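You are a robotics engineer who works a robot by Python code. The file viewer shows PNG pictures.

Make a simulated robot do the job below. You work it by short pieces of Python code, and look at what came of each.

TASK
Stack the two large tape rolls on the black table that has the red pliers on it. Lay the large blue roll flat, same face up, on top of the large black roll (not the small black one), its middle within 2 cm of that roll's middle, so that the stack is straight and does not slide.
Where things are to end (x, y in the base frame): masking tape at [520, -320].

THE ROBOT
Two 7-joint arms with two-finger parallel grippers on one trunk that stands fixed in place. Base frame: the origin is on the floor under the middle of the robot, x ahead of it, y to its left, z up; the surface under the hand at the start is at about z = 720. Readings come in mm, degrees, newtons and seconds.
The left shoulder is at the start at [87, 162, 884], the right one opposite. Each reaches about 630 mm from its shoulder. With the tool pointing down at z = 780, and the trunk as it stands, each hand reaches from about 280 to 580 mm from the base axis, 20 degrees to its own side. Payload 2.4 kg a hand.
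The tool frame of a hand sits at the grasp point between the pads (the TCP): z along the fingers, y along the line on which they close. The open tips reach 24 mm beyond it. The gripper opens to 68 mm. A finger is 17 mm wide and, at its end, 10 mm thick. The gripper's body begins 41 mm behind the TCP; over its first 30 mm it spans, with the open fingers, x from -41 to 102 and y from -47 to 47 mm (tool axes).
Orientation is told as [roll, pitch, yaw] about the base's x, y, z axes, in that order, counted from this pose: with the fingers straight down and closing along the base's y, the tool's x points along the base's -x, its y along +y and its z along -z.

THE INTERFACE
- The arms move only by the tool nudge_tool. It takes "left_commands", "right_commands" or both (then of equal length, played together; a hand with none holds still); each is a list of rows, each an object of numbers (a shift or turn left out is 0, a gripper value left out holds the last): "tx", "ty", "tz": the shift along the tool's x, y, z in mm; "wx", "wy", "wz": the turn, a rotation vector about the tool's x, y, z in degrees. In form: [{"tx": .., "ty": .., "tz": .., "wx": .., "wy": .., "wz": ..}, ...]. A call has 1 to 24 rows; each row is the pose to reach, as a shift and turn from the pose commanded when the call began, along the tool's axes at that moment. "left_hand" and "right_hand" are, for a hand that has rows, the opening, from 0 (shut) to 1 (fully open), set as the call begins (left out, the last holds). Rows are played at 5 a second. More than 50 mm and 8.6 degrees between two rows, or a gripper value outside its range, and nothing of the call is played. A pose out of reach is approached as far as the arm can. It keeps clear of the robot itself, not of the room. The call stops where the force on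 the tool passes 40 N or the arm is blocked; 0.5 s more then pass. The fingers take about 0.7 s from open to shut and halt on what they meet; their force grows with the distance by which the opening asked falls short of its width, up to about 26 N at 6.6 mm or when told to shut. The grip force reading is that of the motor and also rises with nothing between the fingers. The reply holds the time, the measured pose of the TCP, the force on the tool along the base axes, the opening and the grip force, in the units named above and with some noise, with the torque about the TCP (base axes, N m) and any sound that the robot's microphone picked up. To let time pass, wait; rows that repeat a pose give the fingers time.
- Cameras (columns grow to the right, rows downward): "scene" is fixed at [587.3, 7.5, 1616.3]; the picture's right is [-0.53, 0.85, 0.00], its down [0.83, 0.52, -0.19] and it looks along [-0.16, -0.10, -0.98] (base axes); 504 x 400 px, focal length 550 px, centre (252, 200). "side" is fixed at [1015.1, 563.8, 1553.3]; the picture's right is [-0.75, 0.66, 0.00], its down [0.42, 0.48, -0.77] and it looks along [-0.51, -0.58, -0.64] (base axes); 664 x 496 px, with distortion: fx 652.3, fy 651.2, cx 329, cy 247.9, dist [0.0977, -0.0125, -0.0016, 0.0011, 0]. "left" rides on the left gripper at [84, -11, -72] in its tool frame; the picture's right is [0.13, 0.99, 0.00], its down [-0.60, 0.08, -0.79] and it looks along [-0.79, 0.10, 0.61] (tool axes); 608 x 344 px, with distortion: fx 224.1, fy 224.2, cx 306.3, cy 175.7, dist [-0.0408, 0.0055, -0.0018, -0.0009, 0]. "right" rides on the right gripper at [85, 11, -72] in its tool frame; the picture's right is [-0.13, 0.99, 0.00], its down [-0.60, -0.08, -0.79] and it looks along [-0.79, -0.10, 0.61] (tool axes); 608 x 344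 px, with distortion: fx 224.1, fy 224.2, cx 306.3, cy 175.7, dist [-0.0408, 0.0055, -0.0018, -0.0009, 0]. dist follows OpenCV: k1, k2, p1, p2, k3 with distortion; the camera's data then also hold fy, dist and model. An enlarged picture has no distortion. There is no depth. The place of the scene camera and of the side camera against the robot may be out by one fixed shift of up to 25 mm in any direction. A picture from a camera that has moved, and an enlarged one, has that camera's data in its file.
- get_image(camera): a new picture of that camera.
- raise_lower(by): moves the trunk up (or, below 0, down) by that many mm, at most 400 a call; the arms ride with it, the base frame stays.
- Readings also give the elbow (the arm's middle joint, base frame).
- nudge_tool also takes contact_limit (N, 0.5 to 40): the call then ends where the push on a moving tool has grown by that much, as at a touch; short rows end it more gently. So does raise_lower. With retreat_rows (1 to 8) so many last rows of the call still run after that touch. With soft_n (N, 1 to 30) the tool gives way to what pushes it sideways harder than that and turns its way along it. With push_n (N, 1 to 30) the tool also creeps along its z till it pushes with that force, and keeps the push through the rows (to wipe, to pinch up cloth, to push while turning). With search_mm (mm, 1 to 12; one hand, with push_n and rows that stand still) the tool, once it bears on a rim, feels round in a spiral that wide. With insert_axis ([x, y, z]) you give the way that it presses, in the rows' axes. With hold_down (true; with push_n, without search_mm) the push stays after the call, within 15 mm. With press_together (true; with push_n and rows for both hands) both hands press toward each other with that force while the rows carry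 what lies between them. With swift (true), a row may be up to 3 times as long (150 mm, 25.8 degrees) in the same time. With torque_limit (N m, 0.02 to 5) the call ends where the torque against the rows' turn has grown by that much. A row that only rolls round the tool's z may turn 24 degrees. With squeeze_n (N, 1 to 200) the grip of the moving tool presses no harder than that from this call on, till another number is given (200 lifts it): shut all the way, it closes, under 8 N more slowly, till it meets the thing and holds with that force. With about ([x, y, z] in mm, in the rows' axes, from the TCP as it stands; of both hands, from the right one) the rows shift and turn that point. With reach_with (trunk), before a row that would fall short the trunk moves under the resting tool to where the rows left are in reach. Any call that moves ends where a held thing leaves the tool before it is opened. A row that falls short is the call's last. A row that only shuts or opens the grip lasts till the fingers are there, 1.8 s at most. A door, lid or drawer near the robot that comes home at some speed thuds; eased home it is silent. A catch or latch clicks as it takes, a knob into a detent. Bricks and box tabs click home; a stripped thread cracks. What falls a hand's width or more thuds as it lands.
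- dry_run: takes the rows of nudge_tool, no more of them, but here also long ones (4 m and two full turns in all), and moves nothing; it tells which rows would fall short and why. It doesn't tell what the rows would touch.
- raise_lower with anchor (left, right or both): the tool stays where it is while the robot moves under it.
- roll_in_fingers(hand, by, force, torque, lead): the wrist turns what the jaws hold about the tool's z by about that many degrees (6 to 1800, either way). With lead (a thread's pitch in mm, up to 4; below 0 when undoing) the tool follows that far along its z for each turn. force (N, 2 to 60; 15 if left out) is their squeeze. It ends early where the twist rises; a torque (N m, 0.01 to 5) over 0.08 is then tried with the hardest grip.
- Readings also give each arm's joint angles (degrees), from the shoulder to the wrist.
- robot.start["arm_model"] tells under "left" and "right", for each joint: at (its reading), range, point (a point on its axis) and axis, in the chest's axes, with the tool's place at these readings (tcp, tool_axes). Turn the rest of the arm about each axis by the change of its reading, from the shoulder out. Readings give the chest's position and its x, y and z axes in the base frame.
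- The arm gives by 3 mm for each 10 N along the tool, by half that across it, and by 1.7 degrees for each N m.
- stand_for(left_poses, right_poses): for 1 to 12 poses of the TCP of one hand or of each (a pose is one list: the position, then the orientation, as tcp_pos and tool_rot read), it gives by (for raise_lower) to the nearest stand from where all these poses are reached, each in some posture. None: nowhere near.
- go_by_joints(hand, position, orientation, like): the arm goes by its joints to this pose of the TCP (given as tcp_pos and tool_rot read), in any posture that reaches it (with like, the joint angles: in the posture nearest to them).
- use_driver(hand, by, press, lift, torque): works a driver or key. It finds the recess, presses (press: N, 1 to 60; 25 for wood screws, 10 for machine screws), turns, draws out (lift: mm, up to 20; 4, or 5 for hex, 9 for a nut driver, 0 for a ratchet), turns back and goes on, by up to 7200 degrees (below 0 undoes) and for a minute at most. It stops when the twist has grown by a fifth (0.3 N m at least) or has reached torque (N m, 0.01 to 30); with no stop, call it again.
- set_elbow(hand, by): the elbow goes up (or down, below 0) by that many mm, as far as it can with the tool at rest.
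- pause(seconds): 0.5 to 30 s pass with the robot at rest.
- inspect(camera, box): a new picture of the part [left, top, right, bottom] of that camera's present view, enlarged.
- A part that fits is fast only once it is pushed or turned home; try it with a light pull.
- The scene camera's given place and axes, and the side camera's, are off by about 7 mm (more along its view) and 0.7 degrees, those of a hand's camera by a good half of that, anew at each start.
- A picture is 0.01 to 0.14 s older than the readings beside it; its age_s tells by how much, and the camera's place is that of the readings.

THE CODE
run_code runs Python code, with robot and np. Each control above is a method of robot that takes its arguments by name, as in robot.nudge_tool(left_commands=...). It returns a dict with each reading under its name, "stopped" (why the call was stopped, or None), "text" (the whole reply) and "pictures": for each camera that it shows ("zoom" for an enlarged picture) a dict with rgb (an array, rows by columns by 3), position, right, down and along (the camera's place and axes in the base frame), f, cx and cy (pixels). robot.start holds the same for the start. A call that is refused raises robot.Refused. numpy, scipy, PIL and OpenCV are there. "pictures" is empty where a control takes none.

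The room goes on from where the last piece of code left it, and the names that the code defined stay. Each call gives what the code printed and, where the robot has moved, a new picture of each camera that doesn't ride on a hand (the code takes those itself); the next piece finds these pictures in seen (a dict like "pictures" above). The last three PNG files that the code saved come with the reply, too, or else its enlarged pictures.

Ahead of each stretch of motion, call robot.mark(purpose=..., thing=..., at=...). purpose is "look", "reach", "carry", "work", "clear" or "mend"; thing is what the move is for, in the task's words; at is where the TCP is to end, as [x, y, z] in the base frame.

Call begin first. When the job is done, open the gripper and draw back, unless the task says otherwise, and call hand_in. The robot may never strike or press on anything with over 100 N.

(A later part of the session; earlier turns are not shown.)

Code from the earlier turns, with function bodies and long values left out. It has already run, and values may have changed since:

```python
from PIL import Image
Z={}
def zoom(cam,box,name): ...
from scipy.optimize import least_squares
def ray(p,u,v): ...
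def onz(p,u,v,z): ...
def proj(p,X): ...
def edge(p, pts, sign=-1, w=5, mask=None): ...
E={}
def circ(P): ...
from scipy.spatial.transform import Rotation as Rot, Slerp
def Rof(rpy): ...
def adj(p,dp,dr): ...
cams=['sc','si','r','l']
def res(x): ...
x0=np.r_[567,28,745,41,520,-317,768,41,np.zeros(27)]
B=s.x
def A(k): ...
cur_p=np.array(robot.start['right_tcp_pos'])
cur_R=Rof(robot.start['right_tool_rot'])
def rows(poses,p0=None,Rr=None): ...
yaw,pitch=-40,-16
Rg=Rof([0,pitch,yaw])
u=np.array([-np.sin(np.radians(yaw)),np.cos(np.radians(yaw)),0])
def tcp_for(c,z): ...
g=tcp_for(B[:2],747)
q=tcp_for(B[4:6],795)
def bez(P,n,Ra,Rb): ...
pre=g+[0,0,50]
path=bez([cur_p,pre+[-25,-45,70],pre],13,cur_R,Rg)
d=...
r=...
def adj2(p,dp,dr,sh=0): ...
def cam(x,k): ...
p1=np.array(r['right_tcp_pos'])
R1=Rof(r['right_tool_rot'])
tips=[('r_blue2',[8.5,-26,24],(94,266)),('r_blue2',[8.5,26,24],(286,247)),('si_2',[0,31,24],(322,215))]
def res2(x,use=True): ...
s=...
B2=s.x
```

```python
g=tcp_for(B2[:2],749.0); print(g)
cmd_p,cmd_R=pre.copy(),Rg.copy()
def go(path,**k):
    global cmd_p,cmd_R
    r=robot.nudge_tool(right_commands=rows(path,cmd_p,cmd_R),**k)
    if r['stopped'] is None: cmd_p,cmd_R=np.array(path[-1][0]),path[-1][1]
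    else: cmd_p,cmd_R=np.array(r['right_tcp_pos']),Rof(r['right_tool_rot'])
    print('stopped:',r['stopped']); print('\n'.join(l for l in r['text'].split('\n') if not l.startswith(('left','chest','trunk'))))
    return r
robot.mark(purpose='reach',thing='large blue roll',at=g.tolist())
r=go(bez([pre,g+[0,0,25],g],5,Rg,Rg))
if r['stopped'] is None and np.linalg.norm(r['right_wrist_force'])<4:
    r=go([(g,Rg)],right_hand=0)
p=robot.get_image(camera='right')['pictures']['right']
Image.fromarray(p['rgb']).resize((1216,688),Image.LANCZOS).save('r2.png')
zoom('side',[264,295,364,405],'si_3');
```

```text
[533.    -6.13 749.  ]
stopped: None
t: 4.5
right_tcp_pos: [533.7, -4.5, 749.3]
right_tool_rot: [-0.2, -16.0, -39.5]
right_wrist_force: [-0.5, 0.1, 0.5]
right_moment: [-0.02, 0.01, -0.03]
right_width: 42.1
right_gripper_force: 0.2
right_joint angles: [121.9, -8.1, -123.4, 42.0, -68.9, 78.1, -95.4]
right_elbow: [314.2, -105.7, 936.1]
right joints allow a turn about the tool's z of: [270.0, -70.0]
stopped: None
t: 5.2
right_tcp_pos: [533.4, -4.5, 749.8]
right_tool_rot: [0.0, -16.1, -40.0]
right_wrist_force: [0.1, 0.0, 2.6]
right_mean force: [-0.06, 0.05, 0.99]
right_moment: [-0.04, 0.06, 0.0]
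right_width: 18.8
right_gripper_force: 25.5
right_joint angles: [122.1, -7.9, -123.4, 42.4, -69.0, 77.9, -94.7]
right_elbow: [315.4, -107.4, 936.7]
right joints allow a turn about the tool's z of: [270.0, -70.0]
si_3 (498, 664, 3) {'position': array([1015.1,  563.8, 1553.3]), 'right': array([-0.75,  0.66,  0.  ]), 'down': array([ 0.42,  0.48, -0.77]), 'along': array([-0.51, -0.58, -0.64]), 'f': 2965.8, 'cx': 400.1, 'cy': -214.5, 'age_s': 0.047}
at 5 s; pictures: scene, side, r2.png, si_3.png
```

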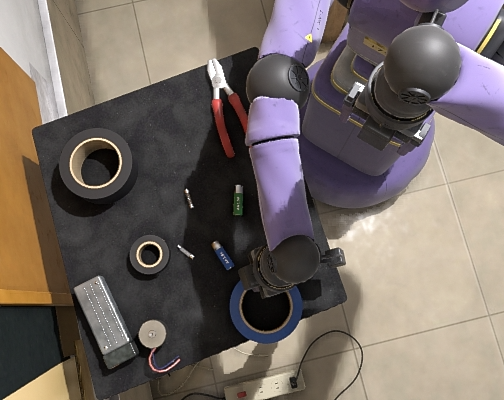

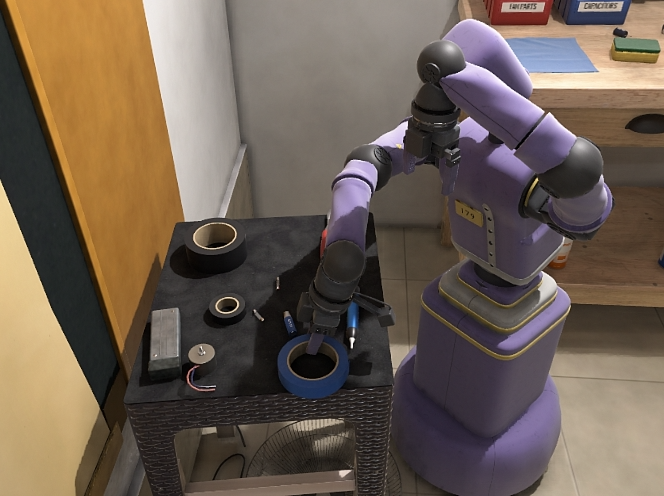

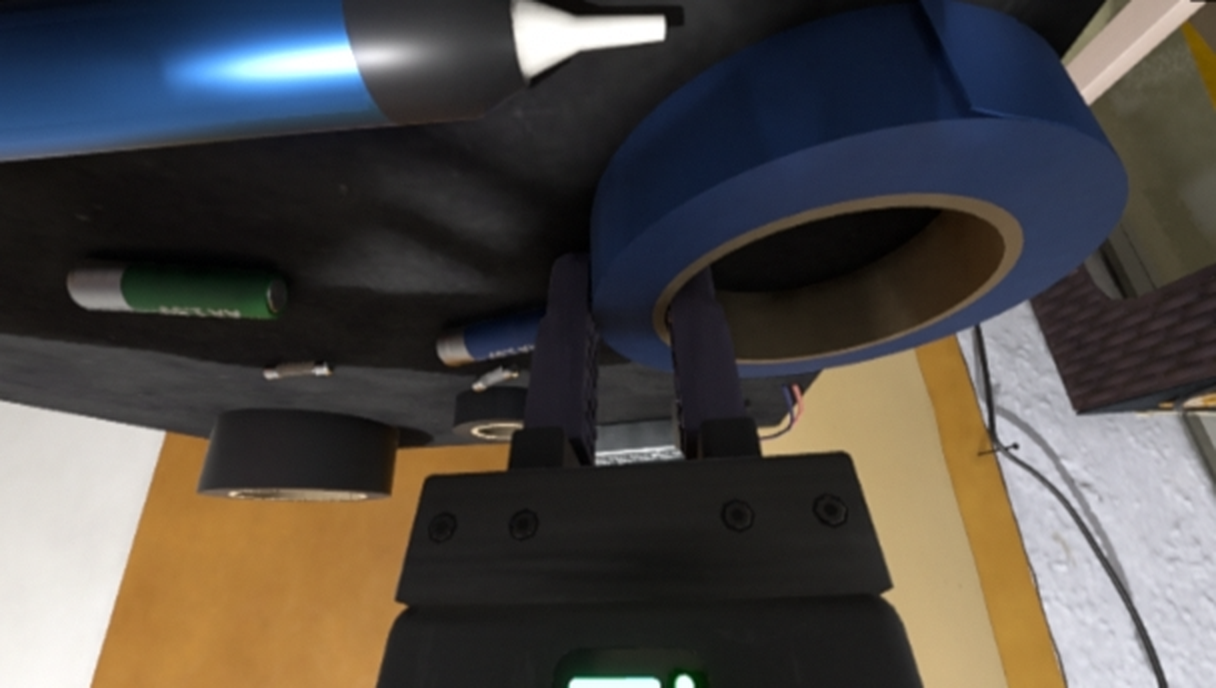

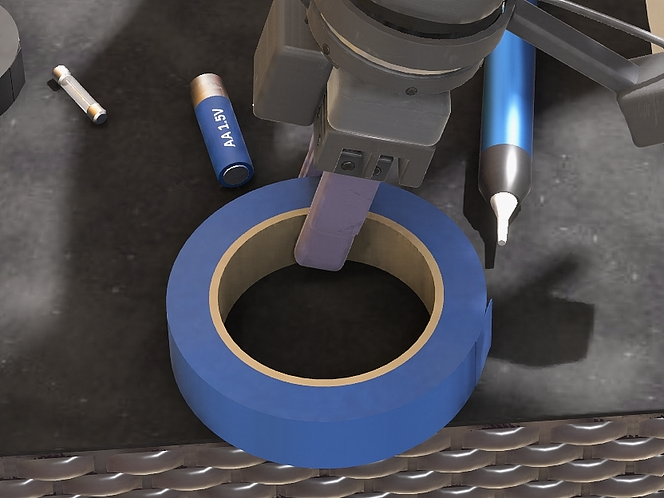

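```python
grip_img=p['rgb'].copy()
off=np.array([567-533.4,27.3+4.5])
q=np.r_[B2[4:6]-off,797.3]; preq=q+[0,0,16]
path=bez([g,g+[-3,-3,115],preq+[0,10,65],preq],16,Rg,Rg)
print(np.array([a for a,_ in path]))
d=robot.dry_run(right_commands=rows(path+[(q,Rg)],cmd_p,cmd_R)); print(d['text'])
if 'every row' in d['text']:
    robot.mark(purpose='carry',thing='large blue roll',at=q.tolist())
    r=go(path)
    p=robot.get_image(camera='right')['pictures']['right']
    Image.fromarray(p['rgb']).resize((1216,688),Image.LANCZOS).save('r3.png')
    zoom('side',[160,175,270,285],'si_4');zoom('scene',[38,106,148,216],'sc_4')
```

```text
[[ 532.88   -6.35  752.83]
 [ 532.33   -8.47  763.98]
 [ 530.86  -16.22  780.62]
 [ 528.13  -32.65  798.98]
 [ 524.24  -57.53  815.75]
 [ 519.5   -88.85  829.53]
 [ 514.23 -124.48  839.98]
 [ 508.71 -162.43  847.12]
 [ 503.19 -200.84  851.03]
 [ 497.93 -237.97  851.8 ]
 [ 493.14 -272.13  849.56]
 [ 489.08 -301.7   844.41]
 [ 485.95 -325.03  836.49]
 [ 484.01 -340.29  826.4 ]
 [ 483.34 -346.52  817.02]
 [ 483.29 -347.46  813.3 ]]
every row is in reach
stopped: None
t: 9.5
right_tcp_pos: [483.1, -347.0, 814.6]
right_tool_rot: [0.1, -16.1, -40.0]
right_wrist_force: [0.8, -0.3, -1.6]
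right_moment: [0.0, 0.07, 0.0]
right_width: 18.7
right_gripper_force: 26.5
right_joint angles: [140.9, 55.2, -123.1, 74.8, -84.0, 82.2, -125.1]
right_elbow: [220.9, -345.5, 959.0]
right joints allow a turn about the tool's z of: [300.0, -40.0]
si_4 (498, 664, 3) {'position': array([1015.1,  563.8, 1553.3]), 'right': array([-0.75,  0.66,  0.  ]), 'down': array([ 0.42,  0.48, -0.77]), 'along': array([-0.51, -0.58, -0.64]), 'f': 2955.2, 'cx': 845.9, 'cy': 329.7, 'age_s': 0.023}
sc_4 (400, 504, 3) {'position': array([ 587.3,    7.5, 1616.3]), 'right': array([-0.53,  0.85,  0.  ]), 'down': array([ 0.83,  0.52, -0.19]), 'along': array([-0.16, -0.1 , -0.98]), 'f': 1998.2, 'cx': 830.2, 'cy': 341.8, 'age_s': 0.04}
at 9 s; pictures: scene, side, r3.png, si_4.png, sc_4.png
```

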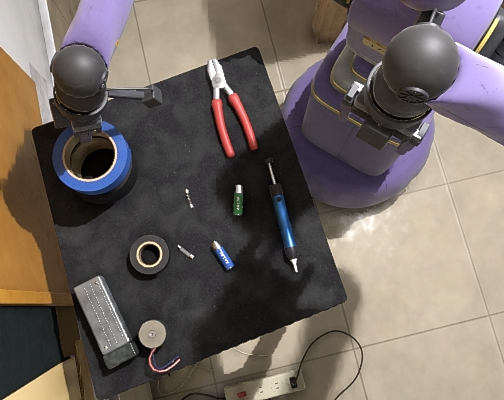

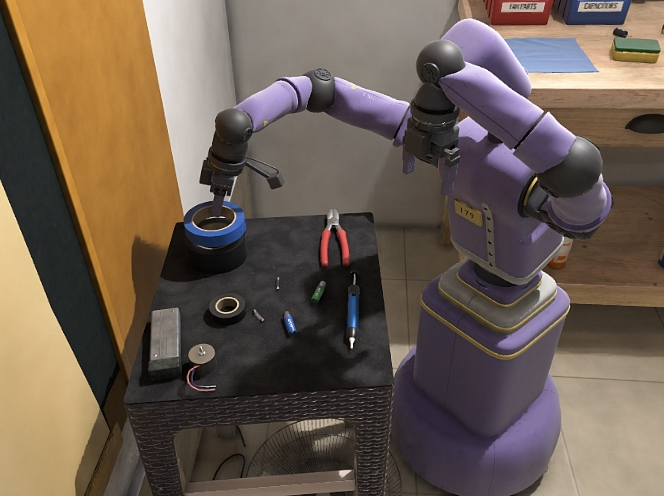

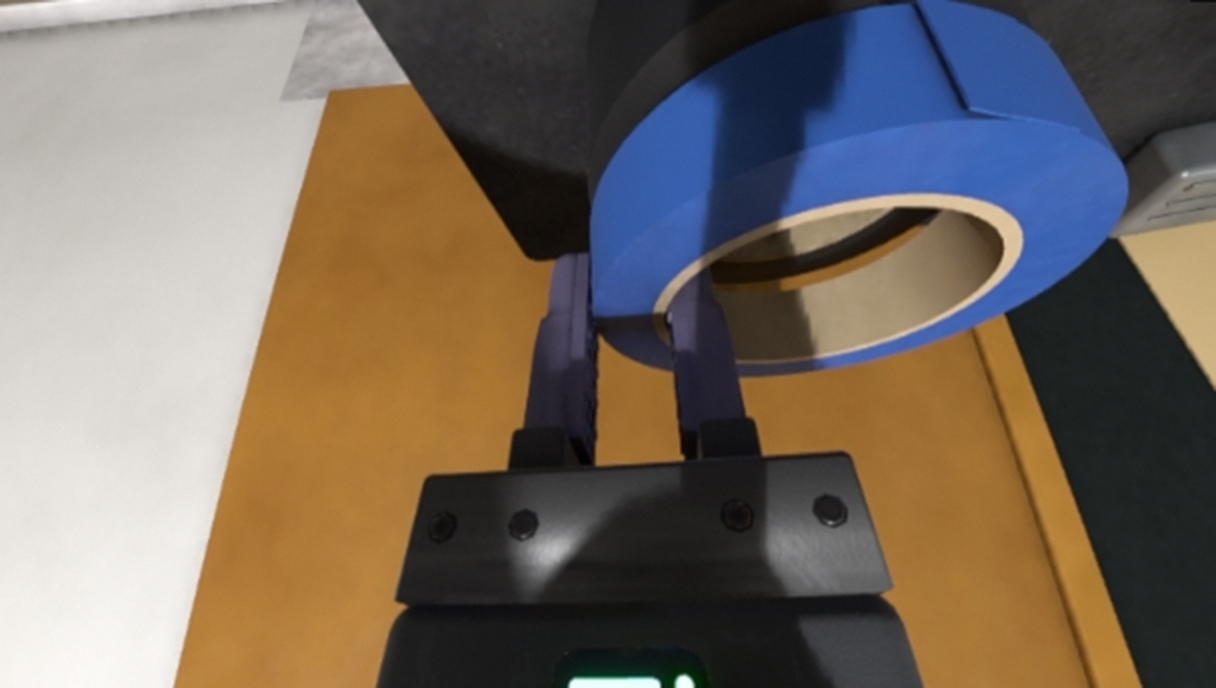

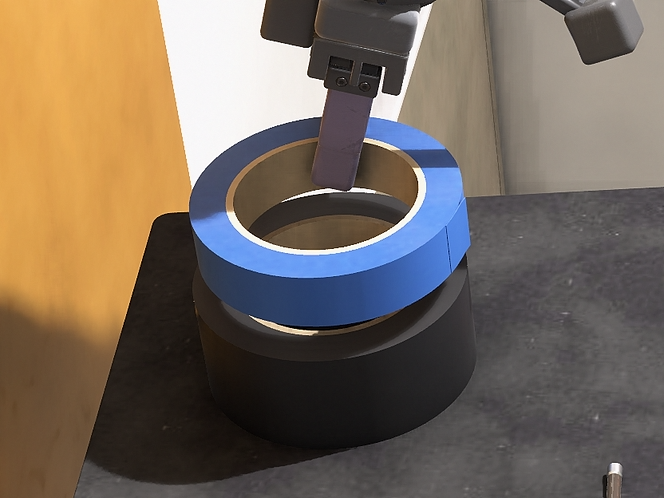

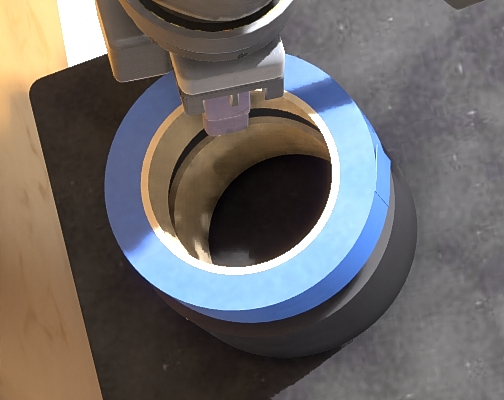

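```python
e1=edge(Z['si_4'],[(226,203),(426,190),(325,255),(270,149),(390,148),(400,232),(255,240)],w=3,mask=lambda q:not(305<q[0]<372 and q[1]<160))
e2=edge(Z['sc_4'],[(141,182),(340,175),(240,275),(305,101),(160,125),(310,245),(170,248)],w=3,mask=lambda q:not(165<q[0]<295 and q[1]<125))
for z in [806,808,810,812]:
    print(z,np.array(circ(onz(cam(B2,'si_4'),*e1.T,z))),np.array(circ(onz(cam(B2,'sc_4'),*e2.T,z))))
for k in ['si_black','sc_black']: print(np.array(circ(onz(cam(B2,k),*E[k].T,B2[6]))))
```

```text
806 [ 512.69 -317.31   41.12    0.07] [ 514.05 -315.31   41.15    0.07]
808 [ 514.03 -314.92   41.01    0.07] [ 514.21 -314.49   41.05    0.07]
810 [ 515.37 -312.53   40.9     0.07] [ 514.37 -313.68   40.94    0.07]
812 [ 516.7  -310.15   40.79    0.07] [ 514.53 -312.87   40.84    0.07]
[ 516.91 -315.68   40.9     0.06]
[ 516.88 -315.68   40.87    0.05]
at 9 s; pictures: none, as the robot has not moved
```

```python
q=np.r_[preq[:2]+[2.7,-1.3],796.0]
robot.mark(purpose='carry',thing='large blue roll',at=q.tolist())
path=[(np.r_[preq[:2]+np.array([2.7,-1.3])*a,z],Rg) for a,z in [(.4,808.7),(.8,804.1),(1,799.8),(1,796.6),(1,794.5)]]
r=go(path,contact_limit=4)
p=robot.get_image(camera='right')['pictures']['right']
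Image.fromarray(p['rgb']).resize((1216,688),Image.LANCZOS).save('r4.png')
zoom('side',[160,175,270,285],'si_5');
```

```text
stopped: stopped in row 5 (right hand): the force on the tool changed by as much as was asked; the commanded pose now lies on the row's line, as far along as the tool got
t: 11.3
right_tcp_pos: [484.5, -349.4, 798.6]
right_tool_rot: [0.1, -16.1, -40.0]
right_wrist_force: [0.4, 0.0, 1.5]
right_moment: [-0.03, 0.04, 0.03]
right_width: 18.7
right_gripper_force: 25.7
right_joint angles: [138.5, 55.6, -123.3, 75.2, -84.8, 79.8, -124.4]
right_elbow: [223.8, -345.2, 955.6]
right joints allow a turn about the tool's z of: [300.0, -40.0]
stopped in row 5 (right hand): the force on the tool changed by as much as was asked; the commanded pose now lies on the row's line, as far along as the tool got
si_5 (498, 664, 3) {'position': array([1015.1,  563.8, 1553.3]), 'right': array([-0.75,  0.66,  0.  ]), 'down': array([ 0.42,  0.48, -0.77]), 'along': array([-0.51, -0.58, -0.64]), 'f': 2955.2, 'cx': 845.9, 'cy': 329.7, 'age_s': 0.051}
at 11 s; pictures: scene, side, r4.png, si_5.png
```

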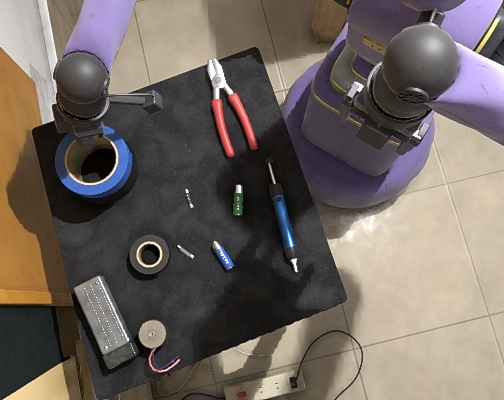

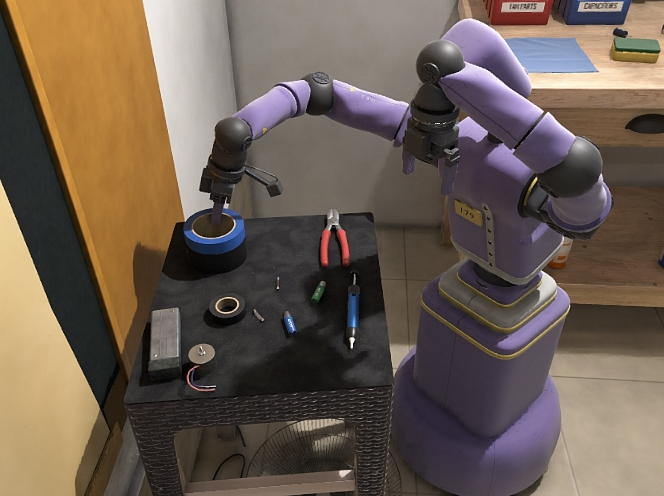

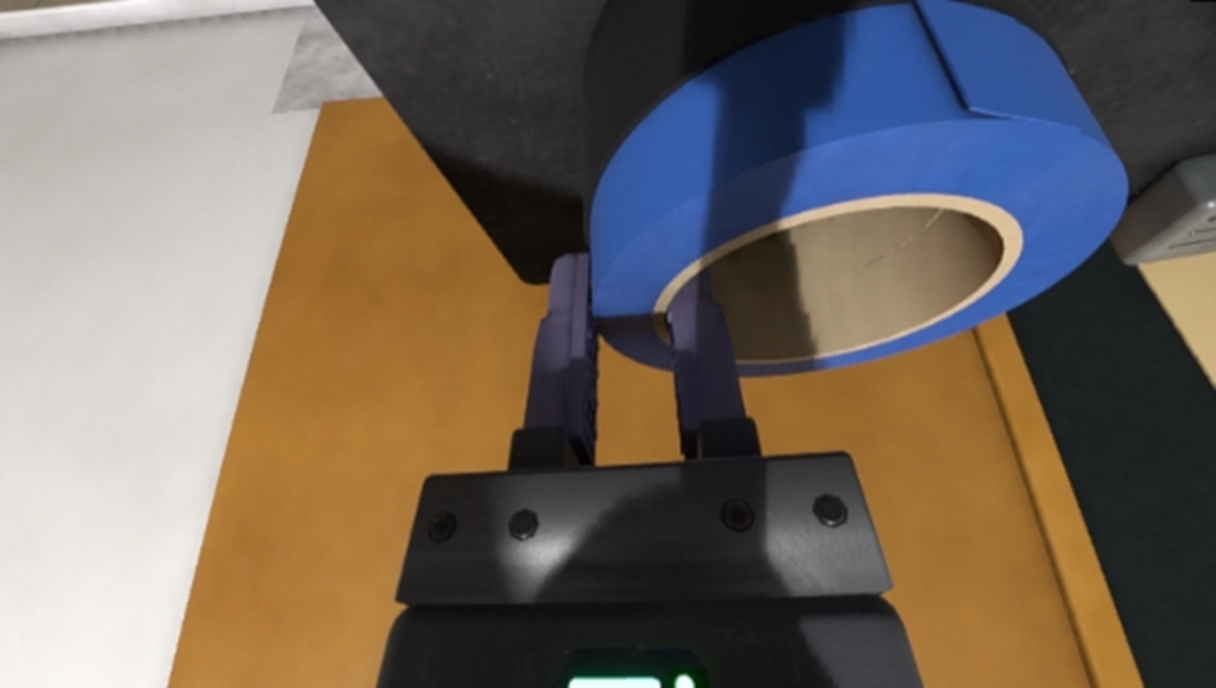

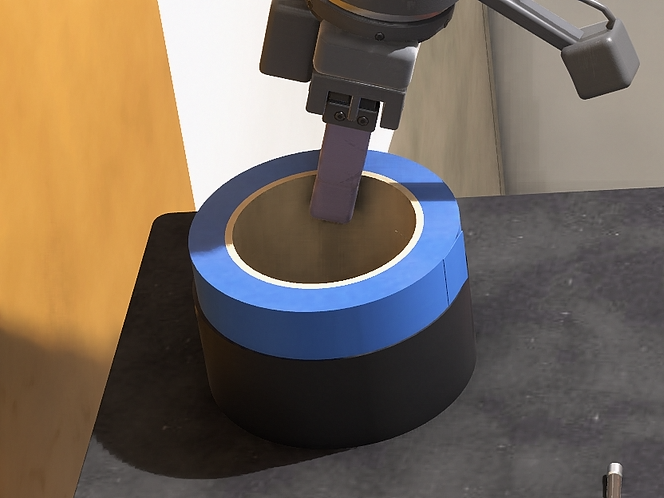

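```python
end=cmd_p+[-70,35,125]
path=bez([cmd_p,cmd_p+[-6,5,85],end],8,cmd_R,cmd_R)
d=robot.dry_run(right_commands=rows(path,cmd_p,cmd_R)); print(d['text'])
if 'every row' in d['text']:
    robot.mark(purpose='clear',thing='large blue roll',at=end.tolist())
    r=go([(cmd_p,cmd_R)],right_hand=1)
    if r['right_width']>35: r=go(path)
    zoom('side',[160,175,270,285],'si_6');zoom('scene',[38,106,148,216],'sc_6')
```

```text
every row is in reach
stopped: None
t: 12.0
right_tcp_pos: [486.2, -348.6, 798.3]
right_tool_rot: [-0.1, -15.8, -39.8]
right_wrist_force: [-0.1, 0.4, -0.8]
right_mean force: [0.16, -0.03, 0.3]
right_moment: [0.02, -0.01, -0.01]
right_width: 67.9
right_gripper_force: 0.1
right_joint angles: [138.2, 55.2, -123.2, 74.5, -84.5, 79.9, -124.8]
right_elbow: [224.5, -346.4, 955.3]
right joints allow a turn about the tool's z of: [300.0, -40.0]
stopped: None
t: 14.0
right_tcp_pos: [415.2, -313.4, 922.9]
right_tool_rot: [0.0, -15.9, -39.8]
right_wrist_force: [-0.1, 0.6, -0.9]
right_moment: [-0.04, -0.02, 0.03]
right_width: 67.9
right_gripper_force: 0.1
right_joint angles: [158.6, 58.2, -115.7, 86.7, -80.0, 104.6, -117.6]
right_elbow: [183.0, -353.9, 995.4]
right joints allow a turn about the tool's z of: [290.0, -50.0]
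si_6 (498, 664, 3) {'position': array([1015.1,  563.8, 1553.3]), 'right': array([-0.75,  0.66,  0.  ]), 'down': array([ 0.42,  0.48, -0.77]), 'along': array([-0.51, -0.58, -0.64]), 'f': 2955.2, 'cx': 845.9, 'cy': 329.7, 'age_s': 0.033}
sc_6 (400, 504, 3) {'position': array([ 587.3,    7.5, 1616.3]), 'right': array([-0.53,  0.85,  0.  ]), 'down': array([ 0.83,  0.52, -0.19]), 'along': array([-0.16, -0.1 , -0.98]), 'f': 1998.2, 'cx': 830.2, 'cy': 341.8, 'age_s': 0.05}
at 14 s; pictures: scene, side, si_6.png, sc_6.png
```

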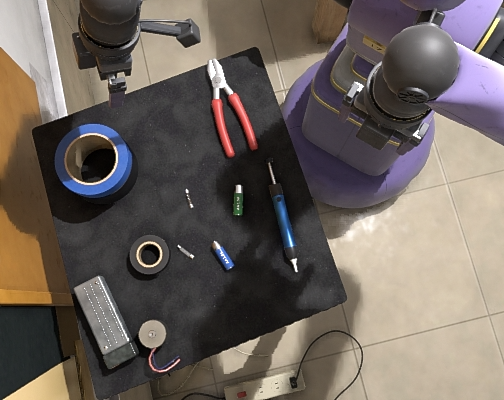

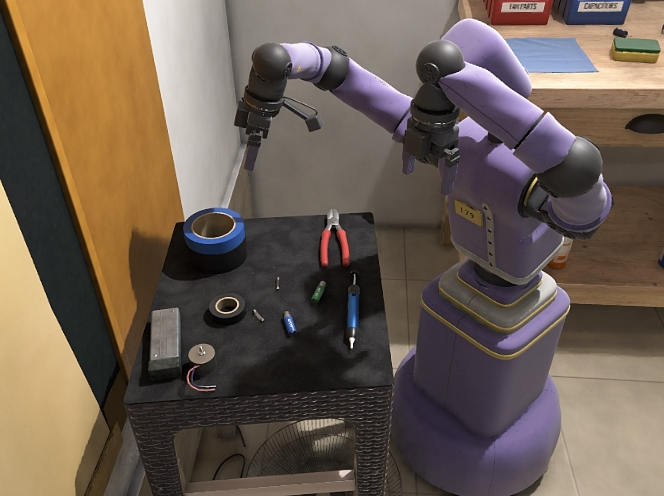

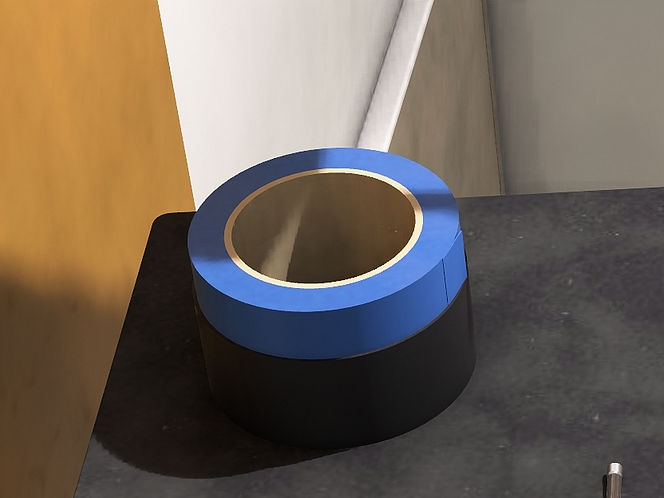

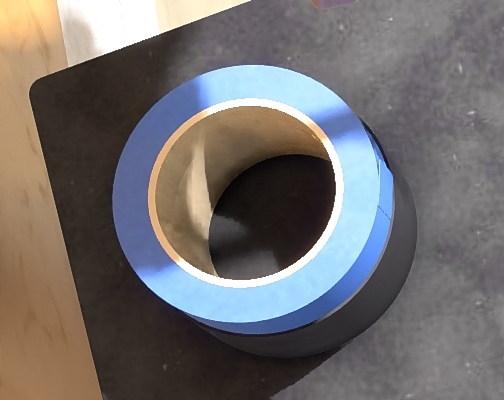

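```python
e1=edge(Z['si_6'],[(224,236),(423,222),(320,288),(330,168),(395,182),(400,263),(255,274)],w=3)
e2=edge(Z['sc_6'],[(148,198),(344,190),(243,288),(248,98),(175,128),(315,258),(175,262)],w=3)
for z in [790,791,792]:
    print(z,np.array(circ(onz(cam(B2,'si_6'),*e1.T,z))),np.array(circ(onz(cam(B2,'sc_6'),*e2.T,z))))
print('black',B2[4:7])
```

```text
790 [ 515.68 -317.88   41.14    0.07] [ 516.74 -316.31   41.15    0.08]
791 [ 516.33 -316.71   41.09    0.07] [ 516.81 -315.91   41.1     0.08]
792 [ 516.98 -315.54   41.03    0.07] [ 516.89 -315.51   41.05    0.08]
black [ 516.89 -315.66  767.05]
at 14 s; pictures: none, as the robot has not moved
```

Request:
hand_in()

```text
Handed in.
```

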